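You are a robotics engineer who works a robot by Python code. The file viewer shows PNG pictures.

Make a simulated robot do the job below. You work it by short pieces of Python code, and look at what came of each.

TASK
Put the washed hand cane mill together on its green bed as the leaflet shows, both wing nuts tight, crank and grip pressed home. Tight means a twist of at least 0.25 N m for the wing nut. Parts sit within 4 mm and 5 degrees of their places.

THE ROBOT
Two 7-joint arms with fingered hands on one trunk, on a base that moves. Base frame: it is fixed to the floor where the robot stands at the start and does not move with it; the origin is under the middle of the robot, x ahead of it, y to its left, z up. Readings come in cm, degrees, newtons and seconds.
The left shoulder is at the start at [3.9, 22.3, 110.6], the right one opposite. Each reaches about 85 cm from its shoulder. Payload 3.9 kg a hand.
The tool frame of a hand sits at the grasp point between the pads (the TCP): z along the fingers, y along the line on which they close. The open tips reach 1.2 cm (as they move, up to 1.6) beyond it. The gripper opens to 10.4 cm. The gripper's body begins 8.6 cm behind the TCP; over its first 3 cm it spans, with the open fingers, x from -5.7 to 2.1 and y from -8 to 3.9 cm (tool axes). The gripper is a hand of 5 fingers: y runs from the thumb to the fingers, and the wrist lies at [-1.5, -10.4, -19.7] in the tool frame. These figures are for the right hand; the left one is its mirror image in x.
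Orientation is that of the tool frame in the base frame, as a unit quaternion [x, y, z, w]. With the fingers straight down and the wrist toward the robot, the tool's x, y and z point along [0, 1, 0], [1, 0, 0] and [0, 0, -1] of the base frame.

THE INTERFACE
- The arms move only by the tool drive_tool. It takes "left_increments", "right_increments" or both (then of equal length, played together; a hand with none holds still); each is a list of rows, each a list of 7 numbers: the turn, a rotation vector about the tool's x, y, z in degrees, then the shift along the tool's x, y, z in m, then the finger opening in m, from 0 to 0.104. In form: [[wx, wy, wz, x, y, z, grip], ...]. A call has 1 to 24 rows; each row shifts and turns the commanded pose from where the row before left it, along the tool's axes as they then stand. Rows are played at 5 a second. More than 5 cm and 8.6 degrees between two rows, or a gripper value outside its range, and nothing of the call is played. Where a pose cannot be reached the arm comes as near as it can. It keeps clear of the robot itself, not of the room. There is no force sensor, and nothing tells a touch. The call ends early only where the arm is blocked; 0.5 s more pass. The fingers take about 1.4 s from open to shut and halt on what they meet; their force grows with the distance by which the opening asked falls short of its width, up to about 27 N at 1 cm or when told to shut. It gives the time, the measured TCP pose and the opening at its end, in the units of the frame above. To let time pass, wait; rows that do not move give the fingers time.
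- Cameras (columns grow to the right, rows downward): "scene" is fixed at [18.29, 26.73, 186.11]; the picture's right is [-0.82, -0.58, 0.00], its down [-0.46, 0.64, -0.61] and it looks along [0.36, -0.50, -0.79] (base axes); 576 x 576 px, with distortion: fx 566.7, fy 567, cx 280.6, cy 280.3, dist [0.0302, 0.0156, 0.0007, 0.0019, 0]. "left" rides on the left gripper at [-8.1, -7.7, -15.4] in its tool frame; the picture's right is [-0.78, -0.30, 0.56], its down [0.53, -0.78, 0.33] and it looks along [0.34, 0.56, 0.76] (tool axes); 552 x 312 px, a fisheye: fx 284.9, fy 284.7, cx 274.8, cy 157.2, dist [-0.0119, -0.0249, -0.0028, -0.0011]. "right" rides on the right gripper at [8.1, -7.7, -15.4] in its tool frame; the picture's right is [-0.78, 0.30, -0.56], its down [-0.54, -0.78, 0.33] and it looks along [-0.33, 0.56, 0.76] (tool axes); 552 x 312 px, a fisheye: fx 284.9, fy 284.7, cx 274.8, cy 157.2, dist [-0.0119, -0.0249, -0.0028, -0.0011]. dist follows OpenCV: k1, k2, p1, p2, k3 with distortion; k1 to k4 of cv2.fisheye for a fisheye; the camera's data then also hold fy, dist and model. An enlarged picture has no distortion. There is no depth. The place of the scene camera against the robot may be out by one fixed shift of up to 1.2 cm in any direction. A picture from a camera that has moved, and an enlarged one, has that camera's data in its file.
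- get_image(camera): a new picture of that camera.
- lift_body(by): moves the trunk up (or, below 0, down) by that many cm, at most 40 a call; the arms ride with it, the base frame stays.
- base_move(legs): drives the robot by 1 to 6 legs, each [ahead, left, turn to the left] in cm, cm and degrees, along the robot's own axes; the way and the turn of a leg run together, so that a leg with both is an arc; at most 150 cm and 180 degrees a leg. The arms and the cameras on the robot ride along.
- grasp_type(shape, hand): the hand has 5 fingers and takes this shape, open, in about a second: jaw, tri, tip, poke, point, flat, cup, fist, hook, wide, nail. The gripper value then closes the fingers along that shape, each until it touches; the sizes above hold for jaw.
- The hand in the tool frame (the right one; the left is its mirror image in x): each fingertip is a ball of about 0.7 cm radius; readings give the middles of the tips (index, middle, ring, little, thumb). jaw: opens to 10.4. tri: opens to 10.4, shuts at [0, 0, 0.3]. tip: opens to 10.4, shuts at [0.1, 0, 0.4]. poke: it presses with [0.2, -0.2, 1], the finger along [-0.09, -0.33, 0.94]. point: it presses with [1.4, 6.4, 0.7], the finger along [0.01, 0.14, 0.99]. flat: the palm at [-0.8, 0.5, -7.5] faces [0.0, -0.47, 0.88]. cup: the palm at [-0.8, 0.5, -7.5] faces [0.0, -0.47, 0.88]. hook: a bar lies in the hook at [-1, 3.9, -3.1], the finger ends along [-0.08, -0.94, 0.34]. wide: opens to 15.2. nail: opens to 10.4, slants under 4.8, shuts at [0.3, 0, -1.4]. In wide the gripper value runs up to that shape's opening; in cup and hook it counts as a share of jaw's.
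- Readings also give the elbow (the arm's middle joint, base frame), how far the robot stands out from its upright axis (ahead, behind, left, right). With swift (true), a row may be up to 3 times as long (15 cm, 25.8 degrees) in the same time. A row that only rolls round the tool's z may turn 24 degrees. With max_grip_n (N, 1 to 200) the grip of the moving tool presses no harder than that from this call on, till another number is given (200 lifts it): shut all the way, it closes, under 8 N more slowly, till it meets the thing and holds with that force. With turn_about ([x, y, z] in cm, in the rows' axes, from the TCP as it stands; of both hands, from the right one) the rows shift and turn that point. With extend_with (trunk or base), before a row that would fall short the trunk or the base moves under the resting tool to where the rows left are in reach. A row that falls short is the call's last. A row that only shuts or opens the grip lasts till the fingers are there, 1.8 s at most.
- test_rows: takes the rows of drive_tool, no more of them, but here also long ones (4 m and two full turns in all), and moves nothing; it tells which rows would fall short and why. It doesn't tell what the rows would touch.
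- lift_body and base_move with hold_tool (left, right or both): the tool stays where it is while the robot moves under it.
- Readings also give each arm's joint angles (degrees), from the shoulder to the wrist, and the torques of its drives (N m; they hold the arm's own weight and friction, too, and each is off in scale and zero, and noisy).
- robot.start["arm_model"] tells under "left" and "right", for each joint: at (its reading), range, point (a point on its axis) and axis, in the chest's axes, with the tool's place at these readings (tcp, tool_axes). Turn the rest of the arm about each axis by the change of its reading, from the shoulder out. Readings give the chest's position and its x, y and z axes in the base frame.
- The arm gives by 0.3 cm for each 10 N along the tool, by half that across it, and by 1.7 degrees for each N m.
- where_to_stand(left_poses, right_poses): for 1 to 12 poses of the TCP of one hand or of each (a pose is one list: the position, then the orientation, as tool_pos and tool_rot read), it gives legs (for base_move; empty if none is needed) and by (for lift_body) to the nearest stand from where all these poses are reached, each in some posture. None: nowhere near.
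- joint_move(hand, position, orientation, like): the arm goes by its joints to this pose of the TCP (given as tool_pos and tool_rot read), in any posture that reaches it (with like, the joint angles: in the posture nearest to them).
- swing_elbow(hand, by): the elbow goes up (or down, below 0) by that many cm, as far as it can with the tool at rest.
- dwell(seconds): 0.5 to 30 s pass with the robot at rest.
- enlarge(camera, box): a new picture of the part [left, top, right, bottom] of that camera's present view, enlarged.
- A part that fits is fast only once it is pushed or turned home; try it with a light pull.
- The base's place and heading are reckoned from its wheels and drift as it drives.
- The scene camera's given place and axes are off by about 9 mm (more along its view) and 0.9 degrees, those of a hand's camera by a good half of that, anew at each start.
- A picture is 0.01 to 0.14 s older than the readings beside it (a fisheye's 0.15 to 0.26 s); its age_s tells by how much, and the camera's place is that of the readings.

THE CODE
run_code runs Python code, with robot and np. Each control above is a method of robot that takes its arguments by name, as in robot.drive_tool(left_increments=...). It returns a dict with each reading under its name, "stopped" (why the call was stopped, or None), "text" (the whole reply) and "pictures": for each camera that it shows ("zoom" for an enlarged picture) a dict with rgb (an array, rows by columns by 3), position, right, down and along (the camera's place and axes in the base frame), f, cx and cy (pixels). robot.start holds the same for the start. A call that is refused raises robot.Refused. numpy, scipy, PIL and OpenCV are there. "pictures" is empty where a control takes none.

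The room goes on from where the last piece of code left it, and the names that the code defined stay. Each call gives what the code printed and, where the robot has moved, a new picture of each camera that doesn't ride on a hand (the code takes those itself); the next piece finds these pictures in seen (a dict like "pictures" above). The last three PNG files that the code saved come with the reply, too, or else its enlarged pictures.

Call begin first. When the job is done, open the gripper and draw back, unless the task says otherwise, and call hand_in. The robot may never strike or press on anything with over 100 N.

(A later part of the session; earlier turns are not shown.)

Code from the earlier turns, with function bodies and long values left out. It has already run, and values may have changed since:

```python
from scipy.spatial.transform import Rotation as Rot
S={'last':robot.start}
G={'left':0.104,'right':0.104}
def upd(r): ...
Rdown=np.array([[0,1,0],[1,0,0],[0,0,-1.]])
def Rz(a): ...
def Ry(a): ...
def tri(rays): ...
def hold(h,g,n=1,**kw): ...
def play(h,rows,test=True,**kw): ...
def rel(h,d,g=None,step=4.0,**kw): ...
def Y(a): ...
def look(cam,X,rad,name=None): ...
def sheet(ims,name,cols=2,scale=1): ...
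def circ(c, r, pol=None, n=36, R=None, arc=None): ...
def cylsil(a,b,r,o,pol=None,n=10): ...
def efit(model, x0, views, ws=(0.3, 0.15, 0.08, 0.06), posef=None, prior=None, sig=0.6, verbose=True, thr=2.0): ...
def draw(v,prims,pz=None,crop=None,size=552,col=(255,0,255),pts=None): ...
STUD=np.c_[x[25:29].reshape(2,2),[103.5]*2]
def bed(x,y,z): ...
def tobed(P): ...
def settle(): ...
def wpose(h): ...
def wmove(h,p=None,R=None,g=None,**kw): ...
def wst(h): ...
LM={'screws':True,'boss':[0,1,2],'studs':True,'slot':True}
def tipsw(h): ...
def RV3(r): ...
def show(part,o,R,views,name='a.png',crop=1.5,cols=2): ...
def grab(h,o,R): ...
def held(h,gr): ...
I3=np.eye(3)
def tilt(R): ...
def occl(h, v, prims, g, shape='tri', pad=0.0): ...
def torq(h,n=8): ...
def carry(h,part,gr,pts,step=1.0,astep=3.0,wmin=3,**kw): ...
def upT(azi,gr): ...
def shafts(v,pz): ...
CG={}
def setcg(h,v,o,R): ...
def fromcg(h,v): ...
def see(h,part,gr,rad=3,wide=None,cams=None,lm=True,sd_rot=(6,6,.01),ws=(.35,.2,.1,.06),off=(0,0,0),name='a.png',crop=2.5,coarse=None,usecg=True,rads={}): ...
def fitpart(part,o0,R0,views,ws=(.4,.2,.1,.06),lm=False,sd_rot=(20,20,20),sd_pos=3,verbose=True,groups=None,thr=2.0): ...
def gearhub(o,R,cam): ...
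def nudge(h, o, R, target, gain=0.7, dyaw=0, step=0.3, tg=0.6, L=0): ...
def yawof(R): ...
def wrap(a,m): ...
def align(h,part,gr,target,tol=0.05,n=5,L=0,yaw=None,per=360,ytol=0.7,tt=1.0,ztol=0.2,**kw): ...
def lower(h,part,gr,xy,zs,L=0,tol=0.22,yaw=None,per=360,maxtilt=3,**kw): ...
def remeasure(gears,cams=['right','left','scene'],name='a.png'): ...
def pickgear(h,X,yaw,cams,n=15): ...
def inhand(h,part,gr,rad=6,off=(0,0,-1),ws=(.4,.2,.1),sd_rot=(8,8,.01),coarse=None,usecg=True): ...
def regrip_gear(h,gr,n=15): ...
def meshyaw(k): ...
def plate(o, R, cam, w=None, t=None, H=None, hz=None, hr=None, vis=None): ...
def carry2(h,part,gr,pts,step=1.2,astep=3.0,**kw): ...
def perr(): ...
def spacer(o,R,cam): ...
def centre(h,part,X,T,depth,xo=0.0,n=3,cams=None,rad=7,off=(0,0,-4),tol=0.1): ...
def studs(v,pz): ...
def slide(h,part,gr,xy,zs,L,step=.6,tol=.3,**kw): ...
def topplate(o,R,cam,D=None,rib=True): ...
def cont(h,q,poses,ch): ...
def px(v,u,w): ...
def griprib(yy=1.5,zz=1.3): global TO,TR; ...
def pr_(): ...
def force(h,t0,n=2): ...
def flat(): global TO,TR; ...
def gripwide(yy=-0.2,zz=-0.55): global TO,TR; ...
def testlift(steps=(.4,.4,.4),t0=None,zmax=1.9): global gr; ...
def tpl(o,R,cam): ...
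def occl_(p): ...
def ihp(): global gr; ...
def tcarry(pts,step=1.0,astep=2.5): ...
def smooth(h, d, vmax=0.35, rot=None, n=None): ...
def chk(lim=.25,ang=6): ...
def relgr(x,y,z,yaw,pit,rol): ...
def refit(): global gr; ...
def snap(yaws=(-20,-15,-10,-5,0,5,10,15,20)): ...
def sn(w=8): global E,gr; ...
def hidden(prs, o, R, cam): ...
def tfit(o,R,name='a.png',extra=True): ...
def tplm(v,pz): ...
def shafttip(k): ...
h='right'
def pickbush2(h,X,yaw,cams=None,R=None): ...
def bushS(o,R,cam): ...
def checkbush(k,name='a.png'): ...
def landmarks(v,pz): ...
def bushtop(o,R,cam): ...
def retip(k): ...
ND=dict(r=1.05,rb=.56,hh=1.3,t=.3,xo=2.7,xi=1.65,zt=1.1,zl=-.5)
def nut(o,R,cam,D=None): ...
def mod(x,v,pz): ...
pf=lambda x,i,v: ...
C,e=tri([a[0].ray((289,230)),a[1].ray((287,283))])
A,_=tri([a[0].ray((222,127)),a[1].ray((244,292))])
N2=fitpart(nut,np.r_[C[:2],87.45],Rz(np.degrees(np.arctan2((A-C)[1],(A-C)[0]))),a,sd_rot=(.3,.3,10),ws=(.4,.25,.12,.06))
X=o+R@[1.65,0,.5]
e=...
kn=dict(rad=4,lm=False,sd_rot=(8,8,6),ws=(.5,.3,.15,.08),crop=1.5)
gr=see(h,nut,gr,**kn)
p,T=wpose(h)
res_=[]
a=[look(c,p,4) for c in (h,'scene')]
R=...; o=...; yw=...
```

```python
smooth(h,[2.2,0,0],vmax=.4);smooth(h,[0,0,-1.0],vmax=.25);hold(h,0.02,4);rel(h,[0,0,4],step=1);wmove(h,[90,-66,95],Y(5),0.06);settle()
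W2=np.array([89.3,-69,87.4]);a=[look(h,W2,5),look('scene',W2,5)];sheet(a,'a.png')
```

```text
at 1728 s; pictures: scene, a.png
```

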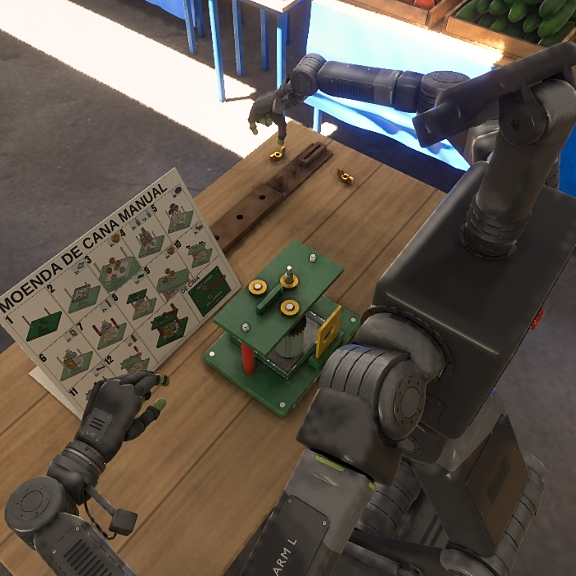

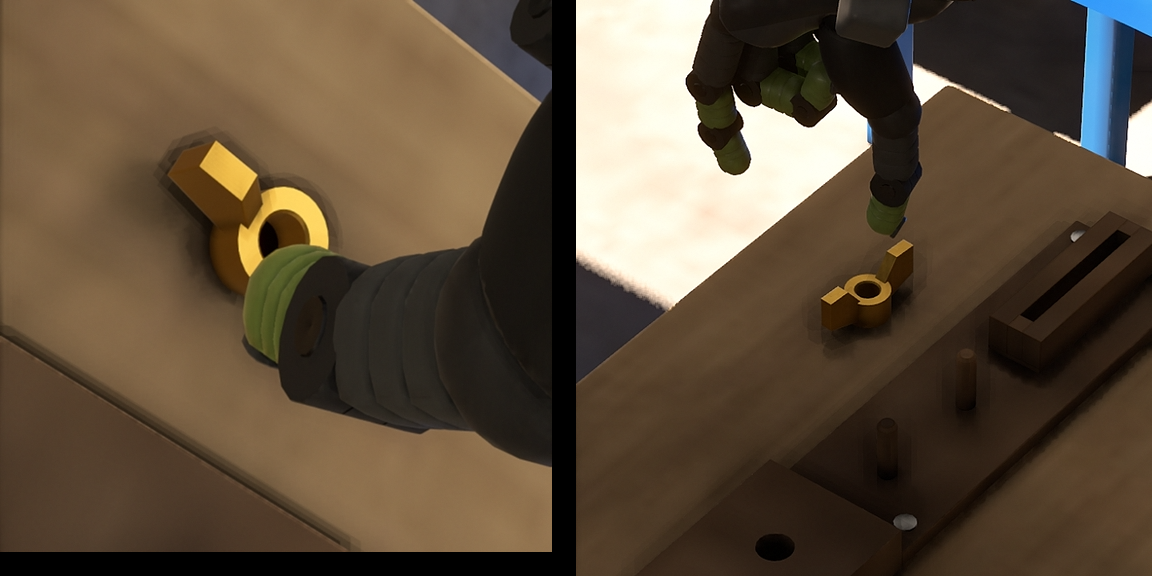

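```python
C,e=tri([a[0].ray((283,236)),a[1].ray((292,290))]);A,_=tri([a[0].ray((209,152)),a[1].ray((253,299))]);print(C,A-C)
N2=fitpart(nut,np.r_[C[:2],87.45],Rz(np.degrees(np.arctan2((A-C)[1],(A-C)[0]))),a,sd_rot=(.3,.3,10),ws=(.4,.25,.12,.06))
r=upd(robot.grasp_type(shape='tri',hand=h));hold(h,0.034,6)
def picknut(h,o,R,yw):
    CG.pop(h,None);X=o-[0,0,.12]
    wmove(h,X+[0,0,3],Y(yw),0.034,step=1.5);settle()
    for i in range(4):
        a=[look(c,o,4) for c in (h,'scene')];o,R=fitpart(nut,o,R,a,sd_rot=(.3,.3,3),ws=(.35,.2,.1,.06),verbose=False);p,T=wpose(h)
        e=o-[0,0,.12]-p+T[:,0]*0.04;print('inl %.2f'%efit.inl,o,e)
        if np.abs(e).max()<.1: break
        rel(h,e*(1 if i==0 else .7)+([0,0,.1] if i==0 else [0,0,0]),step=.5);settle()
    gr=grab(h,o,R)
    hold(h,0.021,3,max_grip_n=12);hold(h,0.009,5);upd(robot.dwell(seconds=1));print(S['last'][h+'_grip_width'],S['last'][h+'_fingertips'])
    smooth(h,[0,0,1.5],vmax=.3)
    return see(h,nut,gr,**kn)
gr=picknut(h,*N2,yawof(N2[1])-90)
```

```text
[ 89.27 -68.98  87.39] [0.09 2.77 1.35]
fit n 253 inl 0.89 med px 0.17
 part [ 89.11 -68.99  87.52] ypr [84.26 -0.02 -0.01] sd [0.07 0.09 0.09 0.13 0.16 0.12]
inl 0.87 [ 89.16 -69.03  87.45] [ 0.25  0.05 -3.15]
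inl 0.84 [ 89.12 -68.97  87.51] [ 0.05 -0.16 -0.07]
inl 0.72 [ 89.13 -69.04  87.5 ] [-0.12 -0.11  0.03]
inl 0.73 [ 89.42 -69.37  87.06] [ 0.2  -0.43 -0.43]
1.46 [[0.83, 1.56, 0.4], [-0.88, 1.01, 0.25], [-2.56, -0.44, -6.52], [-3.67, -0.65, -7.03], [-0.06, -1.3, 0.26]]
n 266 inl 0.80 bed [ 35.79 -44.34  88.85] tilt [2.48 1.87] yaw 84.0 in hand [ 0.17 -0.06 -0.29] dev [ 0.16  0.27 -0.06 -0.07  0.03  0.01]
at 1745 s; pictures: scene, a.png
```

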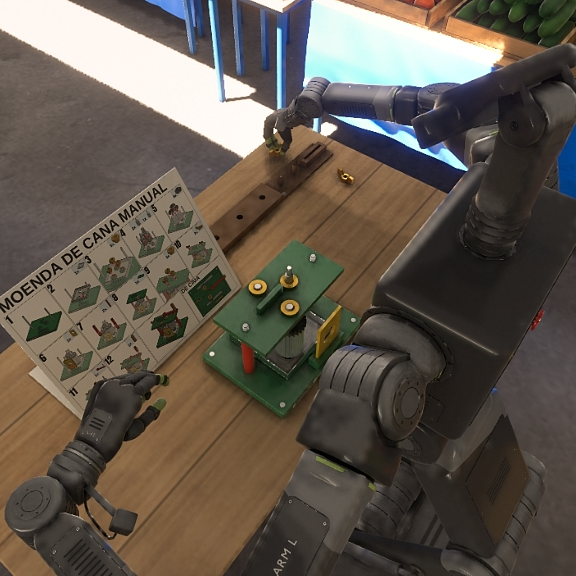

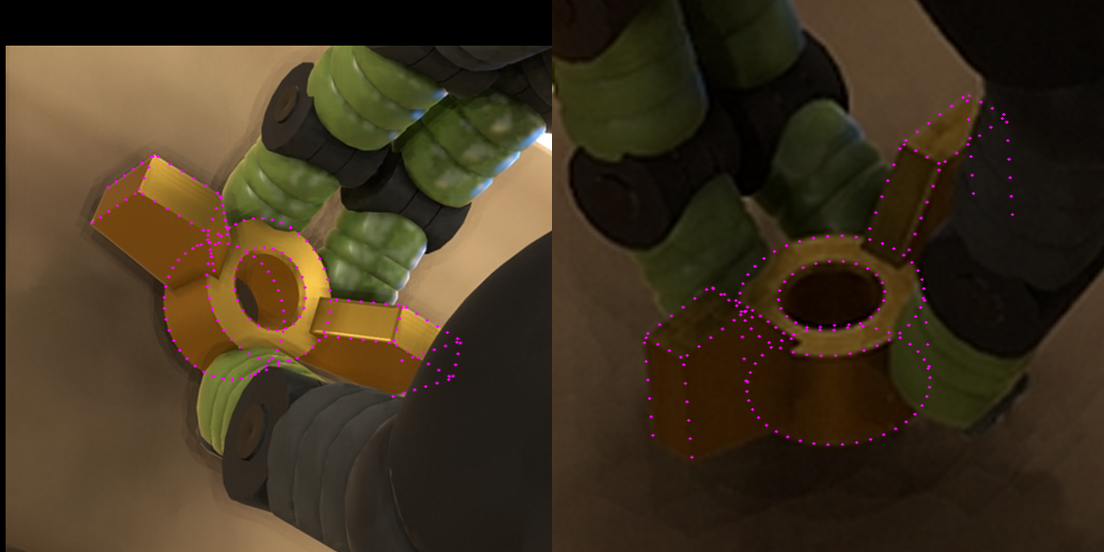

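```python
kni=dict(rad=4,off=(0,0,0),sd_rot=(6,6,6))
gr=carry(h,nut,gr,[([88.5,-68,94],Y(0)),([76,-56,102],Y(30)),([67,-40,110],Y(60)),([62,-24,111],Y(90)),([57,-15,110],Y(120)),(np.r_[STUD[0][:2],106.5],Y(150))],step=1.2,astep=4,wmin=.9,**kni)
kns=dict(rad=4,off=(0,0,-.3),cams=['right','left','scene'],wide=(bed(0,4,102),11),sd_rot=(5,5,5),crop=1.6)
gr=see(h,nut,gr,**kns);wst(h);print(S['last'][h+'_fingertips'])
```

```text
t 1745.9 w 1.46 inl 0.71 in hand [ 0.56  0.15 -0.19] axis [2.   2.16]
  t 1747.9 w 1.39 inl 0.69 in hand [ 0.52  0.05 -0.2 ] axis [-2.26  1.05]
  t 1752.3 w 1.46 inl 0.51 in hand [ 0.54  0.09 -0.13] axis [-1.02  0.87]
  t 1757.3 w 1.46 inl 0.68 in hand [ 0.6   0.05 -0.24] axis [-1.42  0.83]
  t 1761.4 w 1.4 inl 0.71 in hand [ 0.58  0.09 -0.17] axis [2.63 1.25]
  t 1764.4 w 1.36 inl 0.68 in hand [ 0.56  0.11 -0.17] axis [0.85 1.67]
  t 1767.0 w 1.36 inl 0.69 in hand [ 0.55  0.1  -0.17] axis [0.93 1.54]
n 968 inl 0.75 bed [ -0.1   10.12 106.16] tilt [-0.2  -0.18] yaw -119.2 in hand [0.5  0.11 0.01] dev [ 0.02  0.01  0.07 -0.03 -0.02 -0.09]
right W [ 55.31 -13.22 106.16] ypr [150.2   -1.91   1.01] w 1.36 q [ 78.  -1. -76.  83. 112. -87. -66.] el [ 59. -46. 120.]
[[0.81, 1.59, 0.39], [-0.83, 1.12, 0.25], [-2.56, -0.44, -6.52], [-3.67, -0.65, -7.03], [-0.09, -1.3, 0.29]]
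at 1768 s; pictures: scene, a.png
```

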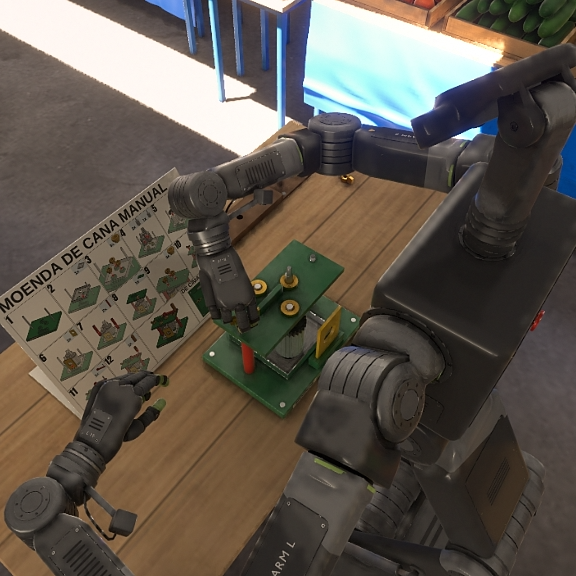

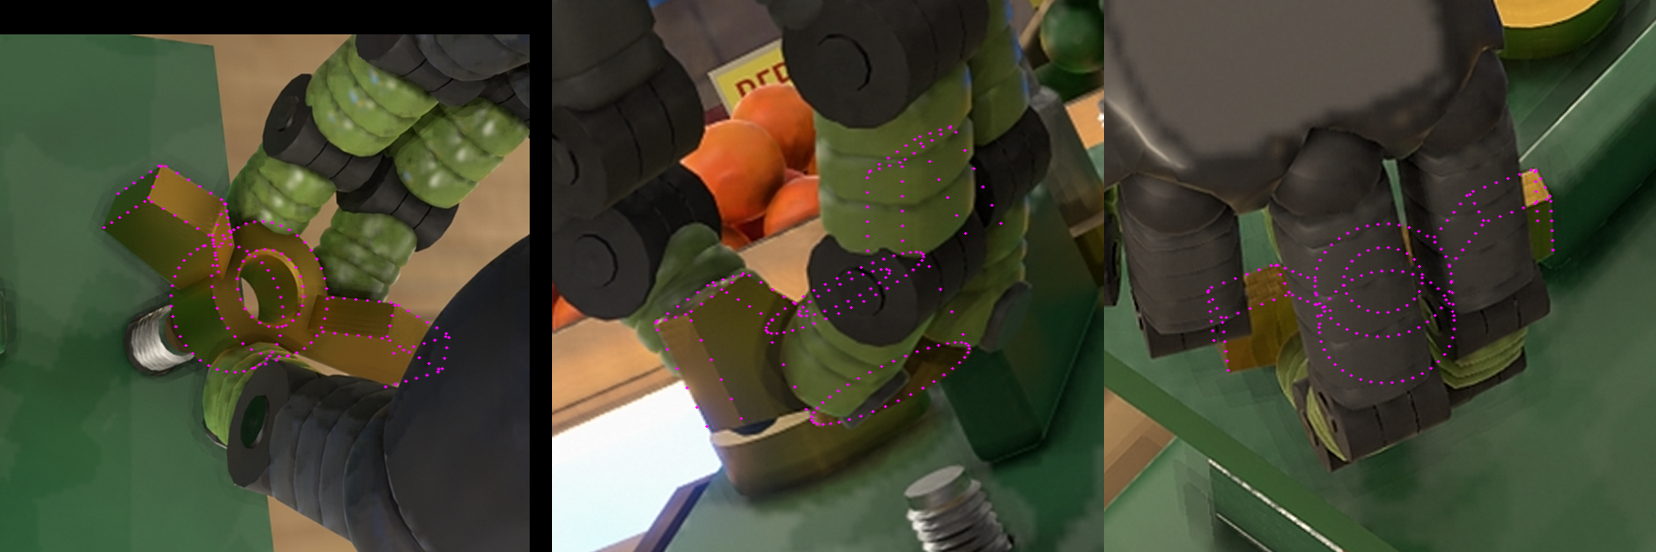

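```python
HH=ND['hh']
a=see.views;f=lambda o,R,cam:[circ(o,.4,None,20)]+cylsil(o-[0,0,.3],o-[0,0,1.0],.48,cam,None,5)
x=efit(lambda x,v,pz:f(np.r_[STUD[0][:2]+x,103.5],I3,pz[0]),np.zeros(2),a[:2],(.15,.08),prior=lambda x:x/.1,verbose=False);print('stud offset',x,efit.inl)
LM['stips']=[1]
gr=align(h,nut,gr,np.r_[STUD[0][:2],105.05],tol=0.05,n=5,L=HH,tt=1.5,**kns)
t0=torq(h,4)
```

```text
stud offset [ 0.02 -0.05] 0.6666666666666666
n 879 inl 0.76 bed [ -0.13   9.99 105.15] tilt [-0.18 -0.39] yaw -119.3 in hand [ 0.63  0.02 -0.05] dev [-0.08 -0.12  0.04 -0.06 -0.    0.01]
n 883 inl 0.76 bed [ -0.04  10.02 105.05] tilt [0.53 0.09] yaw -119.2 in hand [ 0.55  0.07 -0.07] dev [-0.02 -0.1   0.18 -0.04 -0.02 -0.07]
n 872 inl 0.75 bed [  0.02   9.98 105.12] tilt [0.63 0.73] yaw -118.6 in hand [ 0.56  0.06 -0.14] dev [-0.01 -0.04  0.02  0.03 -0.11 -0.1 ]
   err [ 0.   -0.05]
at 1774 s; pictures: scene, a.png
```

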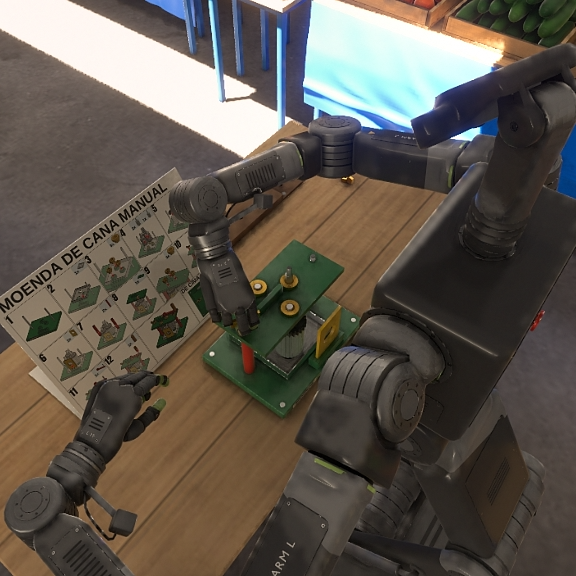

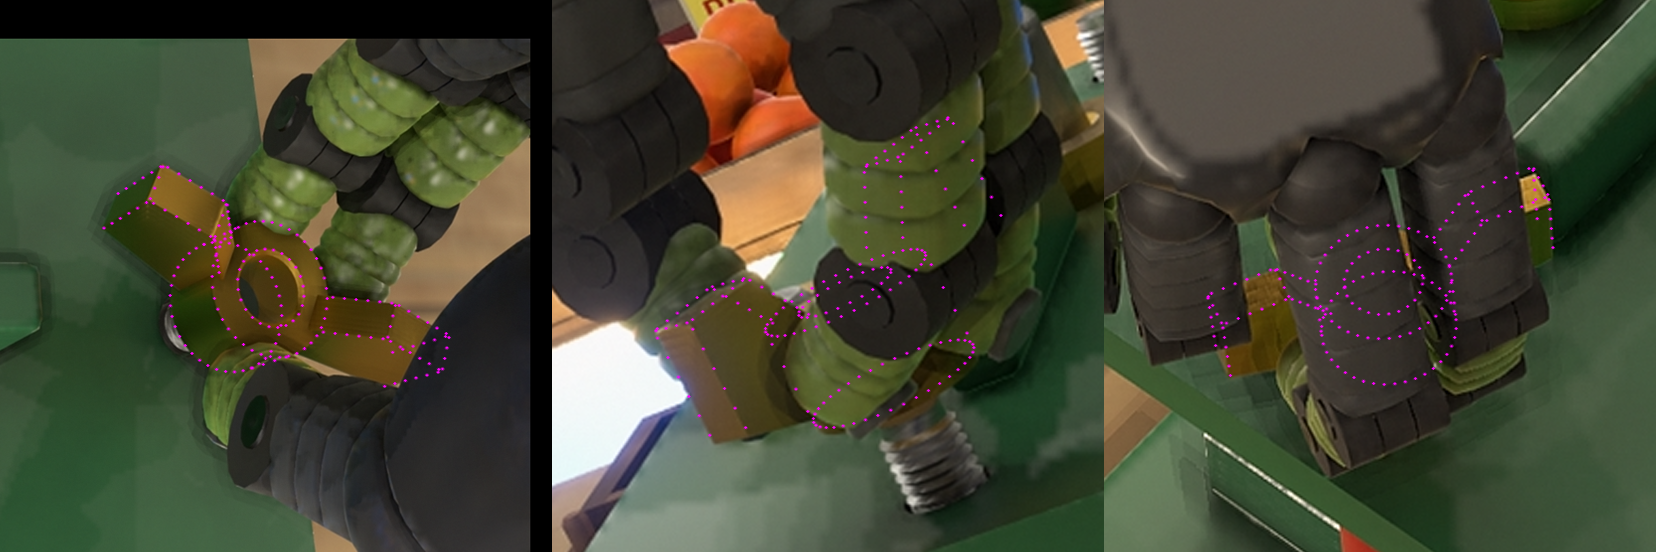

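```python
for i in range(6):
    o,R=see.pose;c=o-HH*R[:,2]
    rel(h,np.r_[.4*(STUD[0][:2]-c[:2]),-.2],step=.1);gr=see(h,nut,gr,**kns);F=force(h,t0,2);print('   TCP z %.2f'%wpose(h)[0][2],'F',F)
    if F[2]<-2.5 or see.pose[0][2]<103.9 or np.abs(tilt(see.pose[1])).max()>4: break
```

```text
n 892 inl 0.76 bed [ -0.02  10.06 104.96] tilt [0.72 0.73] yaw -118.6 in hand [ 0.43  0.07 -0.07] dev [-0.11  0.02  0.1   0.02 -0.02 -0.06]
   TCP z 104.89 F [-0.42 -0.66  0.1   0.09 -0.09 -0.09]
n 892 inl 0.72 bed [  0.1    9.96 104.77] tilt [1.24 2.06] yaw -117.7 in hand [ 0.52  0.03 -0.26] dev [-0.12  0.16  0.07  0.07 -0.07  0.03]
   TCP z 104.50 F [-0.82 -0.74  0.45  0.1  -0.17 -0.12]
n 899 inl 0.71 bed [  0.08   9.96 104.64] tilt [0.44 0.5 ] yaw -118.6 in hand [ 0.6  -0.03 -0.35] dev [-0.03  0.05  0.09 -0.03 -0.04 -0.03]
   TCP z 104.30 F [-0.19 -0.59 -0.08  0.09 -0.11 -0.09]
n 901 inl 0.72 bed [  0.04   9.98 104.42] tilt [-0.05  0.57] yaw -118.9 in hand [ 0.54  0.05 -0.08] dev [-0.02  0.03  0.18  0.03  0.01 -0.  ]
   TCP z 104.32 F [-0.53  1.48  0.23 -0.12 -0.2  -0.03]
n 902 inl 0.76 bed [ -0.01  10.05 104.29] tilt [0.21 0.23] yaw -119.1 in hand [ 0.56  0.   -0.19] dev [-0.03  0.02  0.15  0.05 -0.01  0.01]
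   TCP z 104.09 F [-3.45 -0.37 -4.75  0.16 -0.29 -0.19]
at 1786 s; pictures: scene, a.png
```

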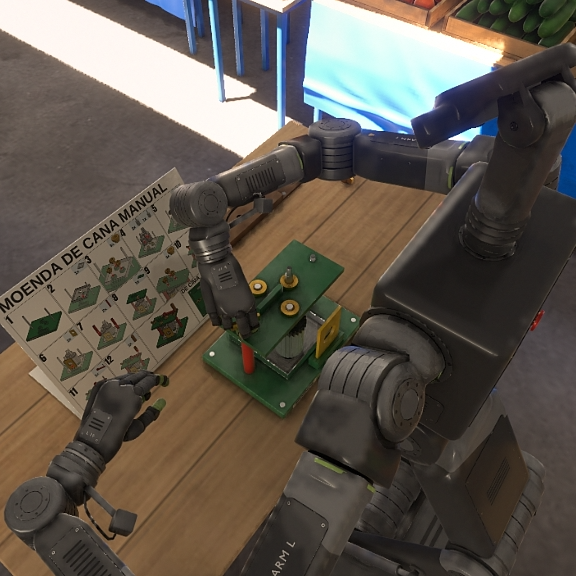

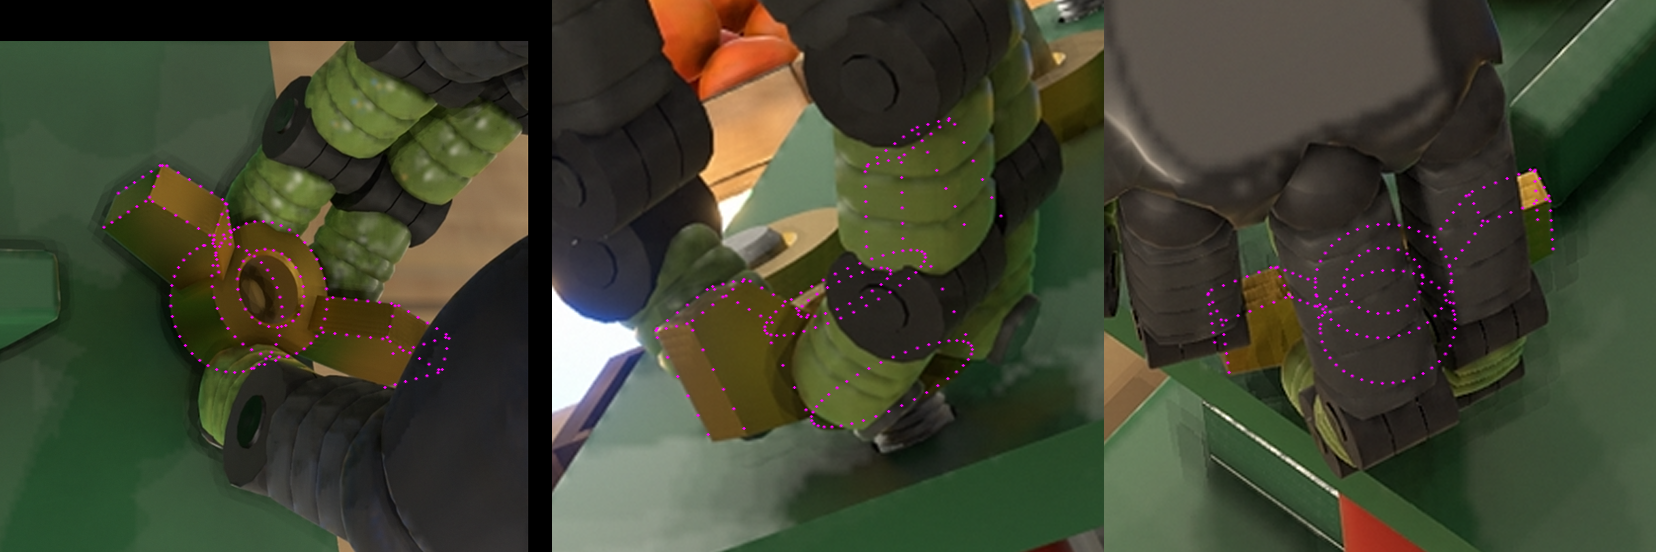

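```python
def turn(h,k,da,dz=0,astep=5,gr=None):
    p,T=wpose(h);c=np.r_[STUD[k][:2],0]
    if gr is not None: c=np.r_[held(h,gr)[0][:2],0]
    n=int(np.ceil(abs(da)/astep));rows=[];P,R=p,T
    for i in range(1,n+1):
        A=Rz(da*i/n);P2=c+A@(p-c)+[0,0,dz*i/n];R2=A@T
        rows.append([*np.degrees(Rot.from_matrix(R.T@R2).as_rotvec()),*(R.T@(P2-P)/100),G[h]]);P,R=P2,R2
    return play(h,[[float(x) for x in r] for r in rows])
for i in range(4):
    turn(h,0,-32,dz=-0.015,gr=gr);gr=see(h,nut,gr,**kns);print('    TCP',wpose(h)[0],S['last'][h+'_grip_width'],np.array(S['last'][h+'_fingertips'])[[0,1,4]].tolist())
    if efit.inl<.55 or np.abs(tilt(see.pose[1])).max()>5: break
wst(h)
```

```text
n 921 inl 0.74 bed [ -0.01  10.05 104.26] tilt [-0.01  0.25] yaw -148.0 in hand [ 0.44  0.05 -0.11] dev [-0.11  0.02  0.04  0.02 -0.11  0.03]
    TCP [ 55.46 -13.5  104.14] 1.35 [[0.79, 1.53, 0.39], [-0.87, 1.09, 0.32], [-0.05, -1.37, 0.31]]
n 894 inl 0.74 bed [ -0.01  10.06 104.25] tilt [0.13 0.12] yaw 180.0 in hand [ 0.52 -0.09 -0.25] dev [ 0.02  0.01  0.15 -0.01 -0.12 -0.01]
    TCP [ 55.58 -13.6  103.99] 1.42 [[0.82, 1.41, 0.31], [-0.96, 0.82, 0.23], [0.04, -1.49, 0.23]]
n 885 inl 0.79 bed [ -0.02  10.07 104.24] tilt [0.18 0.06] yaw 149.3 in hand [ 0.49 -0.07 -0.3 ] dev [-0.02  0.08  0.08 -0.13  0.03 -0.01]
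    TCP [ 55.48 -13.87 103.93] 1.5 [[0.82, 1.41, 0.31], [-0.91, 1.16, 0.19], [-0.01, -1.43, 0.25]]
n 958 inl 0.80 bed [ -0.02  10.07 104.22] tilt [0.1 0. ] yaw 113.8 in hand [ 0.62  0.04 -0.23] dev [-0.16  0.03  0.19 -0.03  0.24 -0.  ]
    TCP [ 55.25 -14.23 103.97] 1.44 [[0.94, 1.45, 0.35], [-0.89, 0.98, 0.28], [0.1, -1.38, 0.35]]
right W [ 55.25 -14.23 103.97] ypr [22.06 -1.46  1.12] w 1.44 q [  77.    0.  -86.  122.   41. -102.   91.] el [ 59. -47. 119.]
at 1796 s; pictures: scene, a.png
```

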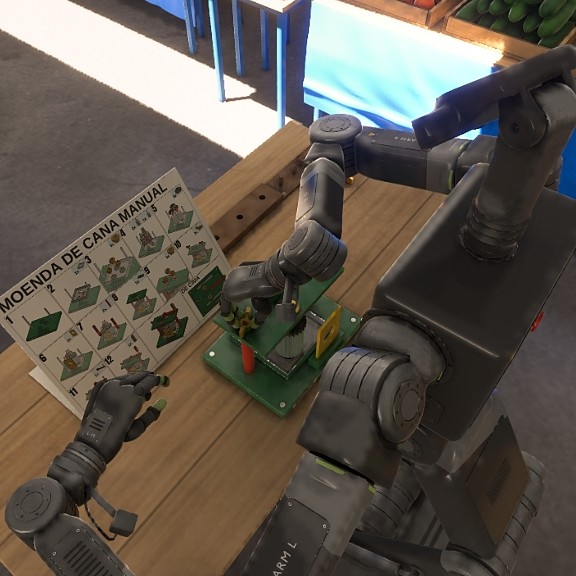

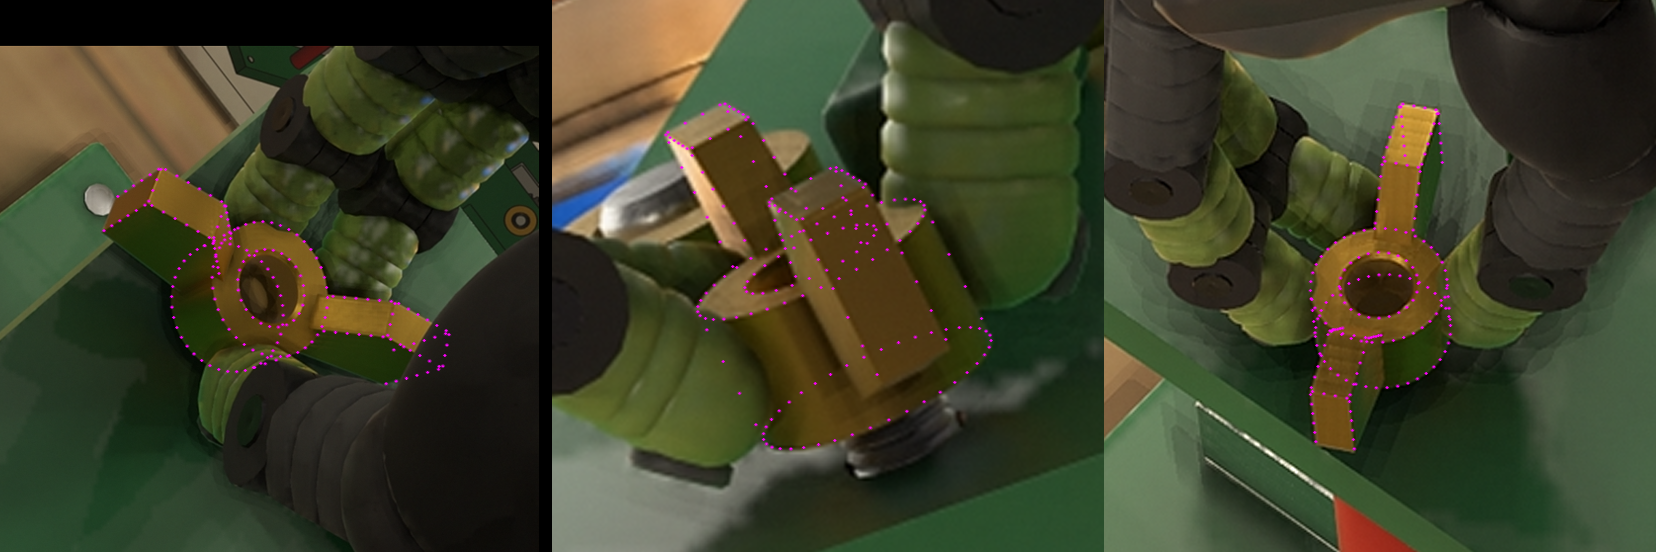

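```python
hold(h,0.032,4);rel(h,[0,0,4.5],step=1.0);wmove(h,[55,-15,110],Y(60));CG.pop(h,None)
NP={0:see.pose}
def seenut(k,yaw=None,name='a.png',cams=('right','left','scene'),search=False):
    o,R=NP[k];yw=yawof(R) if yaw is None else yaw
    settle();a=[look(c,o,4) for c in cams];ws=[look(c,bed(0,4 if k==0 else -4,102),11) for c in cams if c!='scene']
    for w in ws: w.lmonly=True
    for c in cams:
        if c=='scene': continue
        vv=[v for v in a+ws if v.cam==c]
        d=efit(lambda x,v,pz:landmarks(v,pz),np.zeros(6),vv,(.35,.2,.1),lambda x,i,v:v.pose(x),lambda x:x/np.array([.12,.12,.12,.1,.1,.1]),verbose=False)
        for v in vv: v.d=d.copy()
    best=None
    for dy in (range(-90,90,10) if search else (-20,-10,0,10,20)):
        x=efit(lambda x,v,pz:nut(o+[0,0,x[1]],Rz(yw+dy+x[0]),pz[0]),np.zeros(2),a,(.3,.15),prior=lambda x:x/[8,.2],verbose=False);sc=efit.inl*efit.n
        if best is None or sc>best[0]: best=(sc,yw+dy+x[0],o[2]+x[1])
    o2,R2=fitpart(nut,np.r_[o[:2],best[2]],Rz(best[1]),a+ws,ws=(.15,.1,.06),lm=True,sd_rot=(.5,.5,3),sd_pos=.1,verbose=False)
    yw2=best[1]+wrap(yawof(R2)-best[1],360);NP[k]=(o2,Rz(yw2));seenut.yaw=yw2
    print('nut',k,'inl %.2f'%efit.inl,'bed',tobed(o2)[0],'yaw %.1f'%yw2,'gap %.2f'%(o2[2]-HH-102.37))
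    sheet([draw(v,nut(o2,R2,v.pose()[0]),crop=1.7) for v in a],name,3);return yw2
r=upd(robot.grasp_type(shape='poke',hand=h));print(r['right_grip_width'],r['right_fingertips']);G[h]=0.0
hold(h,0.0,3,max_grip_n=200);print(S['last']['right_grip_width'],S['last']['right_fingertips'])
yw=seenut(0)
```

```text
0.02 [[0.18, 0.52, 0.48], [-0.86, -0.29, -4.1], [-2.52, -0.72, -5.1], [-3.89, -0.85, -5.54], [1.1, 0.04, -3.78]]
0.02 [[0.19, 0.02, 0.28], [-0.87, -0.45, -4.7], [-2.54, -0.64, -5.48], [-3.83, -0.77, -6.22], [0.69, -0.28, -4.16]]
nut 0 inl 0.84 bed [ -0.02  10.07 104.23] yaw 113.9 gap 0.58
at 1804 s; pictures: scene, a.png
```

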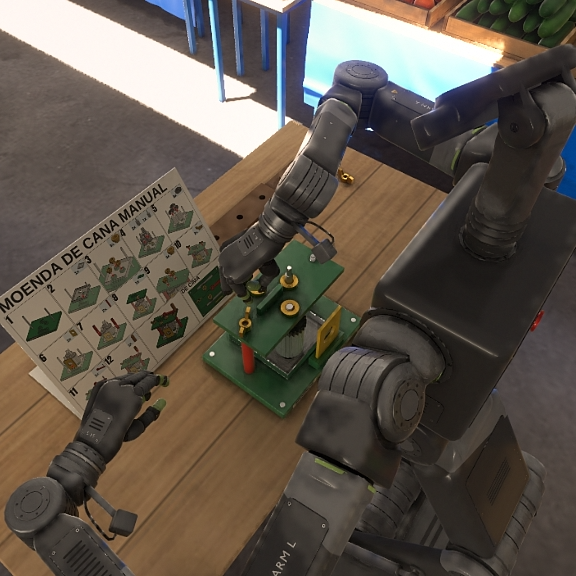

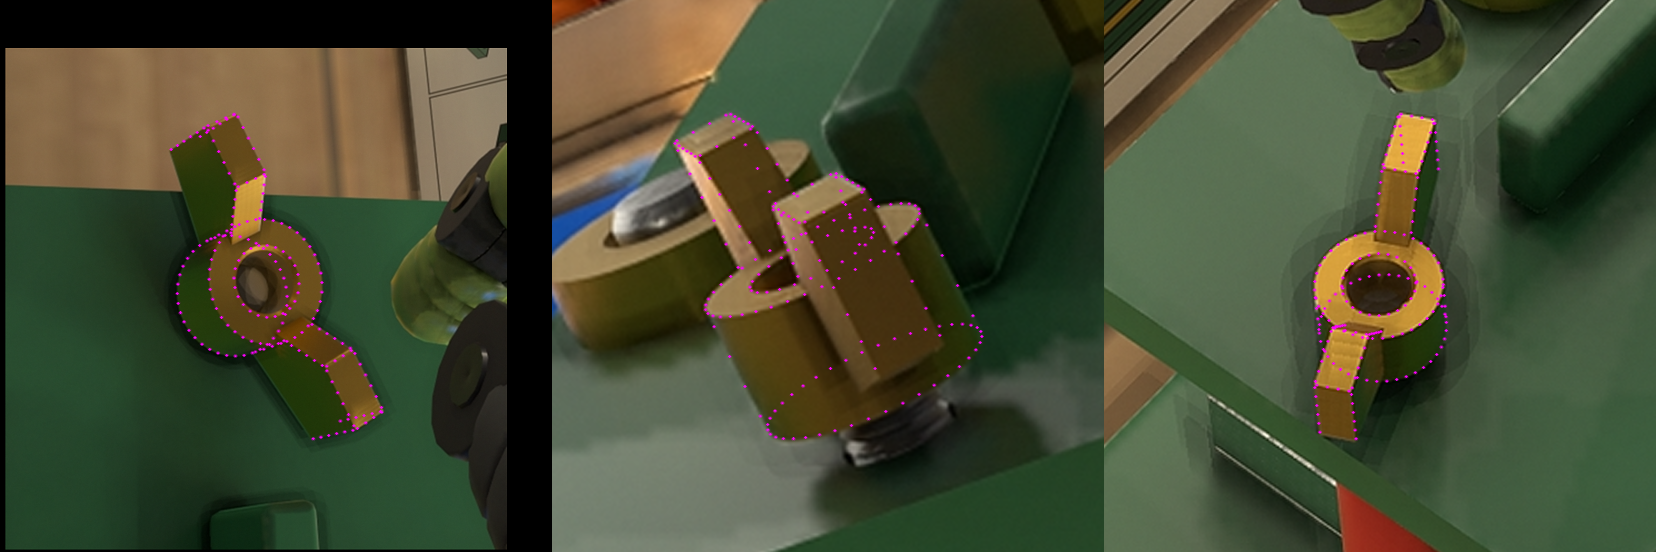

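```python
TIP=np.array([0.19,0.02,0.28])
def tipat(k,ang,z,rho=2.2): return np.r_[NP[k][0][:2]+rho*np.array([np.cos(np.radians(ang)),np.sin(np.radians(ang))]),z]
RP_=Rz(60)@Ry(-15)@Rdown
def tipmove(X,R=None,**kw):
    R=RP_ if R is None else R;return wmove(h,np.array(X)-R@TIP,R,**kw)
ANG=113.9+75
tipmove(tipat(0,ANG,108),step=2);tipmove(tipat(0,ANG,104.15),step=.7);settle();wst(h);print(tipsw(h))
vs=[look(c,tipat(0,ANG,105,1),5) for c in ('right','left','scene')]
sheet([draw(v,[circ(tipsw(h)[0],.7)]+nut(*NP[0],v.pose()[0])) for v in vs],'a.png',3)
```

```text
right W [ 52.85 -14.24 104.37] ypr [ 60.16 -15.13  -0.12] w 0.02 q [ 75.  16. -91. 133.  31. -68.  63.] el [ 58. -56. 118.]
[[ 52.74 -14.06 104.1 ]
 [ 52.77 -16.11 108.79]
 [ 54.03 -17.27 109.5 ]
 [ 54.99 -18.19 110.18]
 [ 51.63 -15.02 108.3 ]]
at 1808 s; pictures: scene, a.png
```

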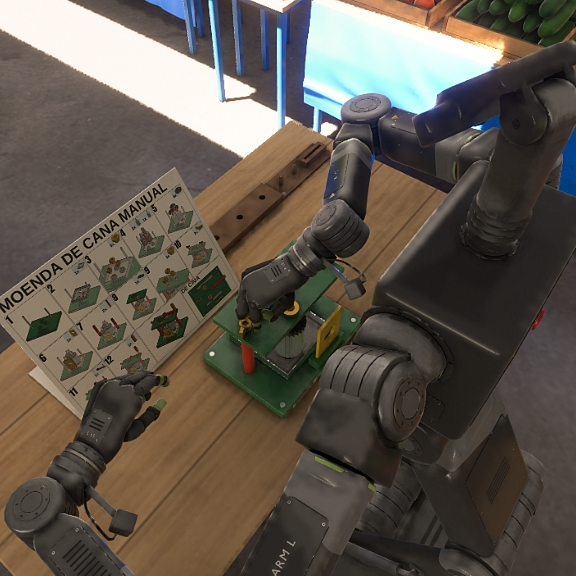

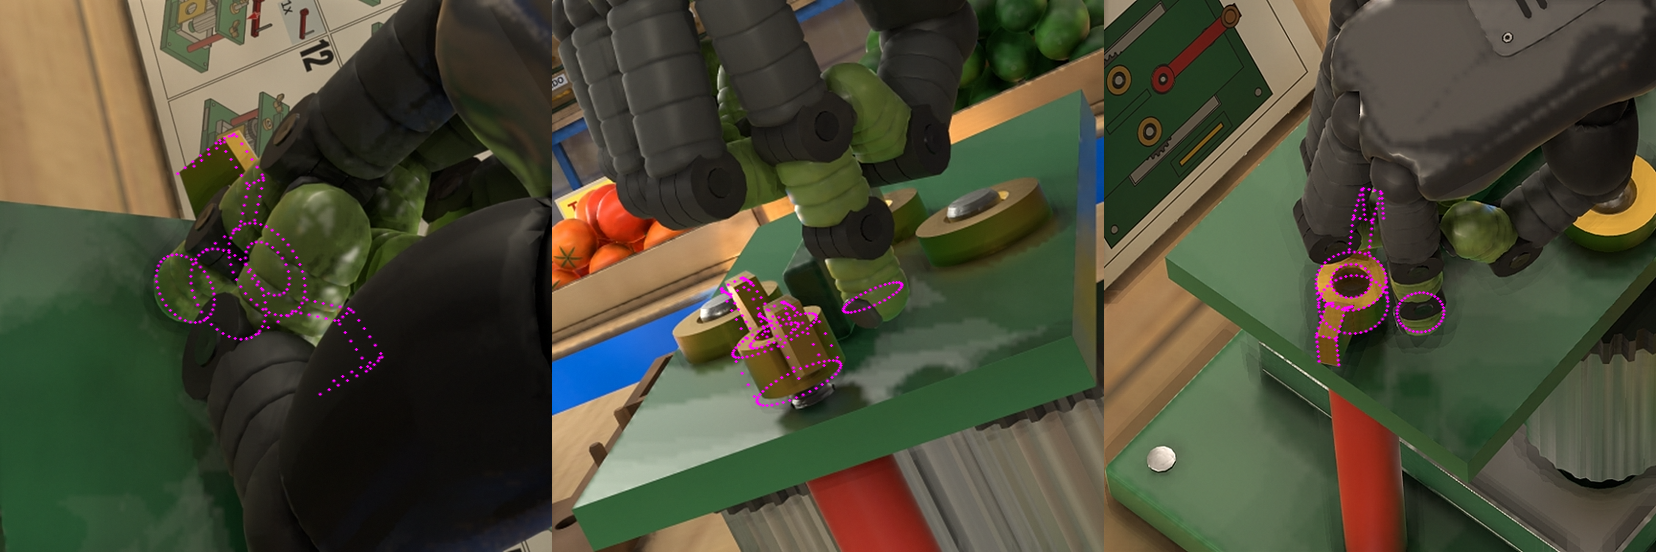

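```python
def spin(k,da,z=104.15,rho=2.2,astep=15):
    global ANG
    p,T=wpose(h);n=int(np.ceil(abs(da)/astep));rows=[];P=p;R=T
    for i in range(1,n+1):
        R2=Rot.from_rotvec(Rot.from_matrix(RP_@T.T).as_rotvec()*min(1,i/3)).as_matrix()@T
        P2=tipat(k,ANG+da*i/n,z,rho)-R2@TIP
        rows.append([*np.degrees(Rot.from_matrix(R.T@R2).as_rotvec()),*(R.T@(P2-P)/100),G[h]]);P,R=P2,R2
    r=play(h,[[float(x) for x in r] for r in rows]);ANG+=da
    t=tipsw(h)[0]-NP[k][0];print('tip ang %.0f (cmd %.0f) rho %.2f z %.2f'%(np.degrees(np.arctan2(t[1],t[0]))%360,ANG%360,np.hypot(*t[:2]),t[2]),S['last'][h+'_fingertips'][0])
spin(0,-140,astep=12);yw=seenut(0,ANG-27)
spin(0,-220,astep=12);yw=seenut(0,ANG-27,name='b.png')
```

```text
tip ang 52 (cmd 49) rho 2.69 z -0.12 [0.22, 0.4, 0.42]
nut 0 inl 0.78 bed [ -0.03  10.07 104.19] yaw 28.7 gap 0.54
tip ang 203 (cmd 189) rho 2.96 z 0.13 [0.41, -0.84, -0.09]
nut 0 inl 0.79 bed [ -0.02  10.06 104.1 ] yaw -183.8 gap 0.45
at 1817 s; pictures: scene, a.png, b.png
```

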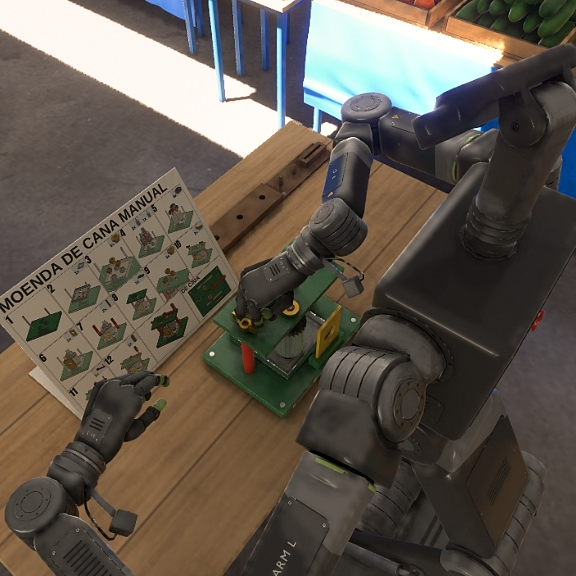

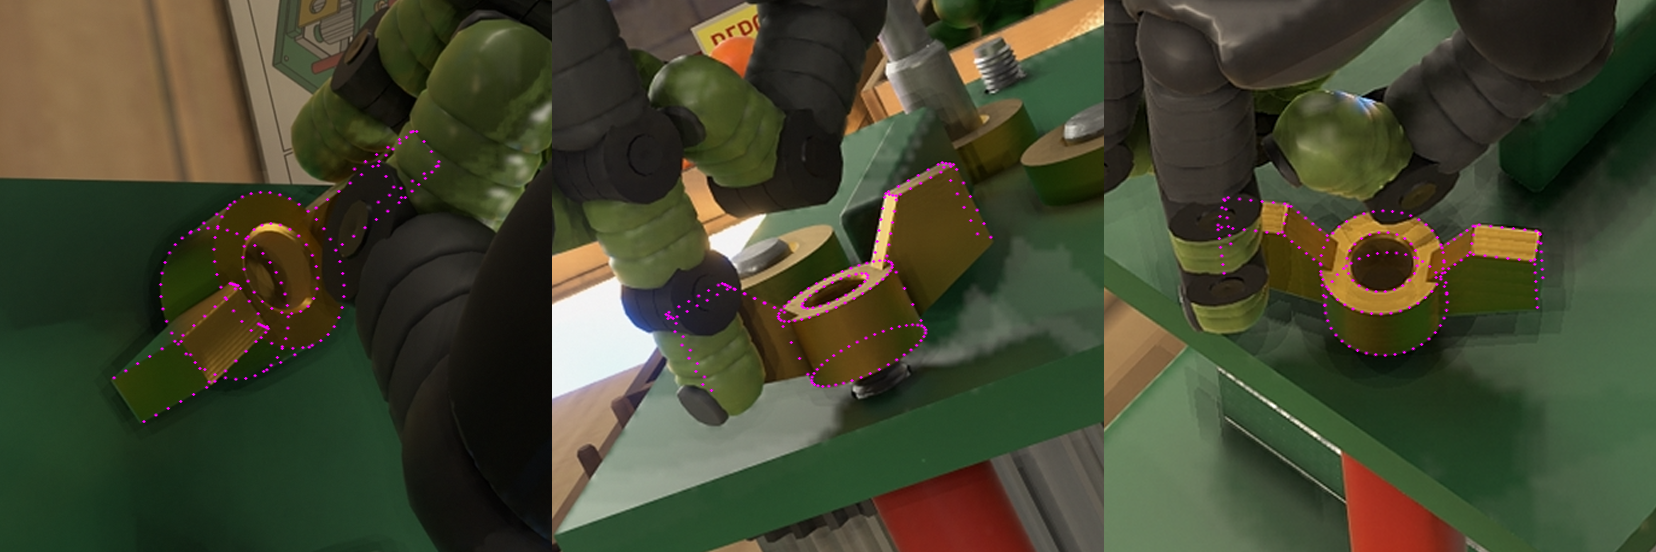

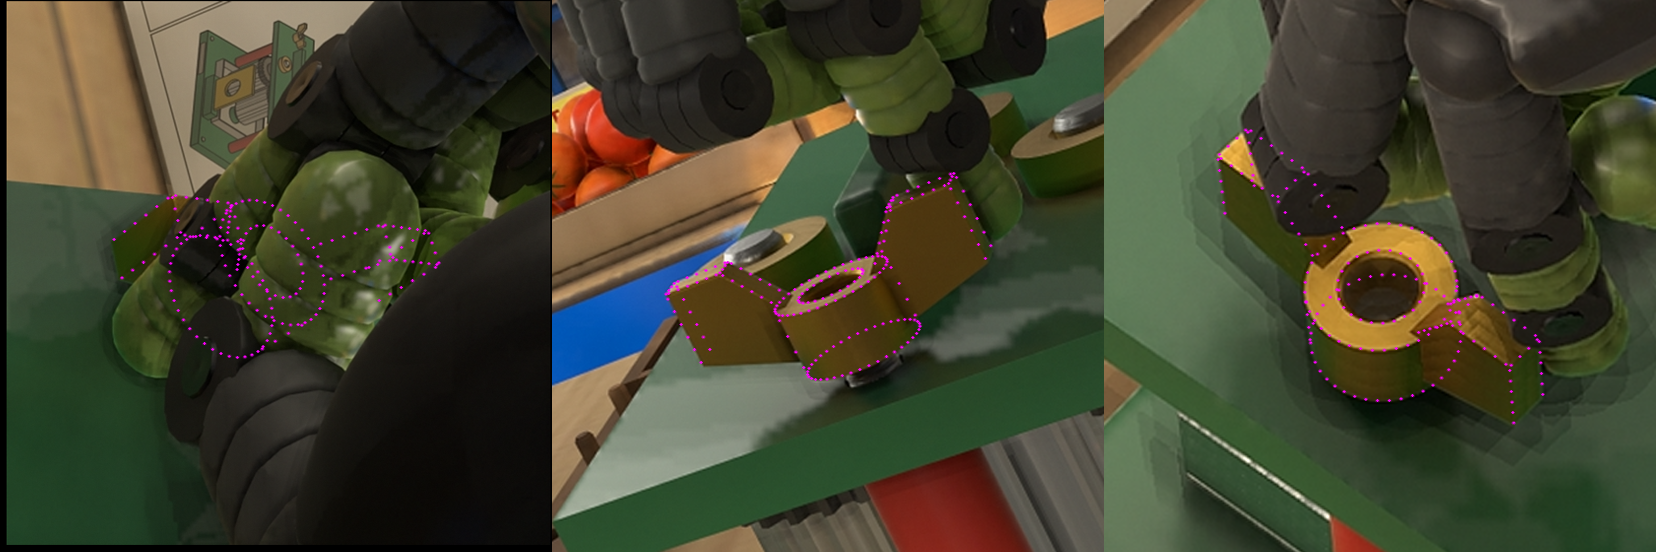

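```python
spin(0,35,rho=1.9,astep=12)
TOT=113.9-(-183.8)
for i in range(2):
    spin(0,-35-180 if i==0 else -180,rho=1.7,astep=12);y0=yw;yw=seenut(0,ANG-20);print('turned',wrap(y0-yw-180,360)+180)
```

```text
tip ang 219 (cmd 224) rho 1.90 z -0.04 [0.33, 0.04, 0.34]
tip ang 17 (cmd 9) rho 1.85 z 0.13 [0.24, 0.2, 0.27]
nut 0 inl 0.78 bed [ -0.02  10.06 104.02] yaw -377.0 gap 0.37
turned 193.1567383179694
tip ang 188 (cmd 189) rho 1.89 z 0.03 [0.3, 0.09, 0.32]
nut 0 inl 0.76 bed [ -0.01  10.05 103.93] yaw -565.5 gap 0.28
turned 188.5802409107598
at 1827 s; pictures: scene, a.png
```

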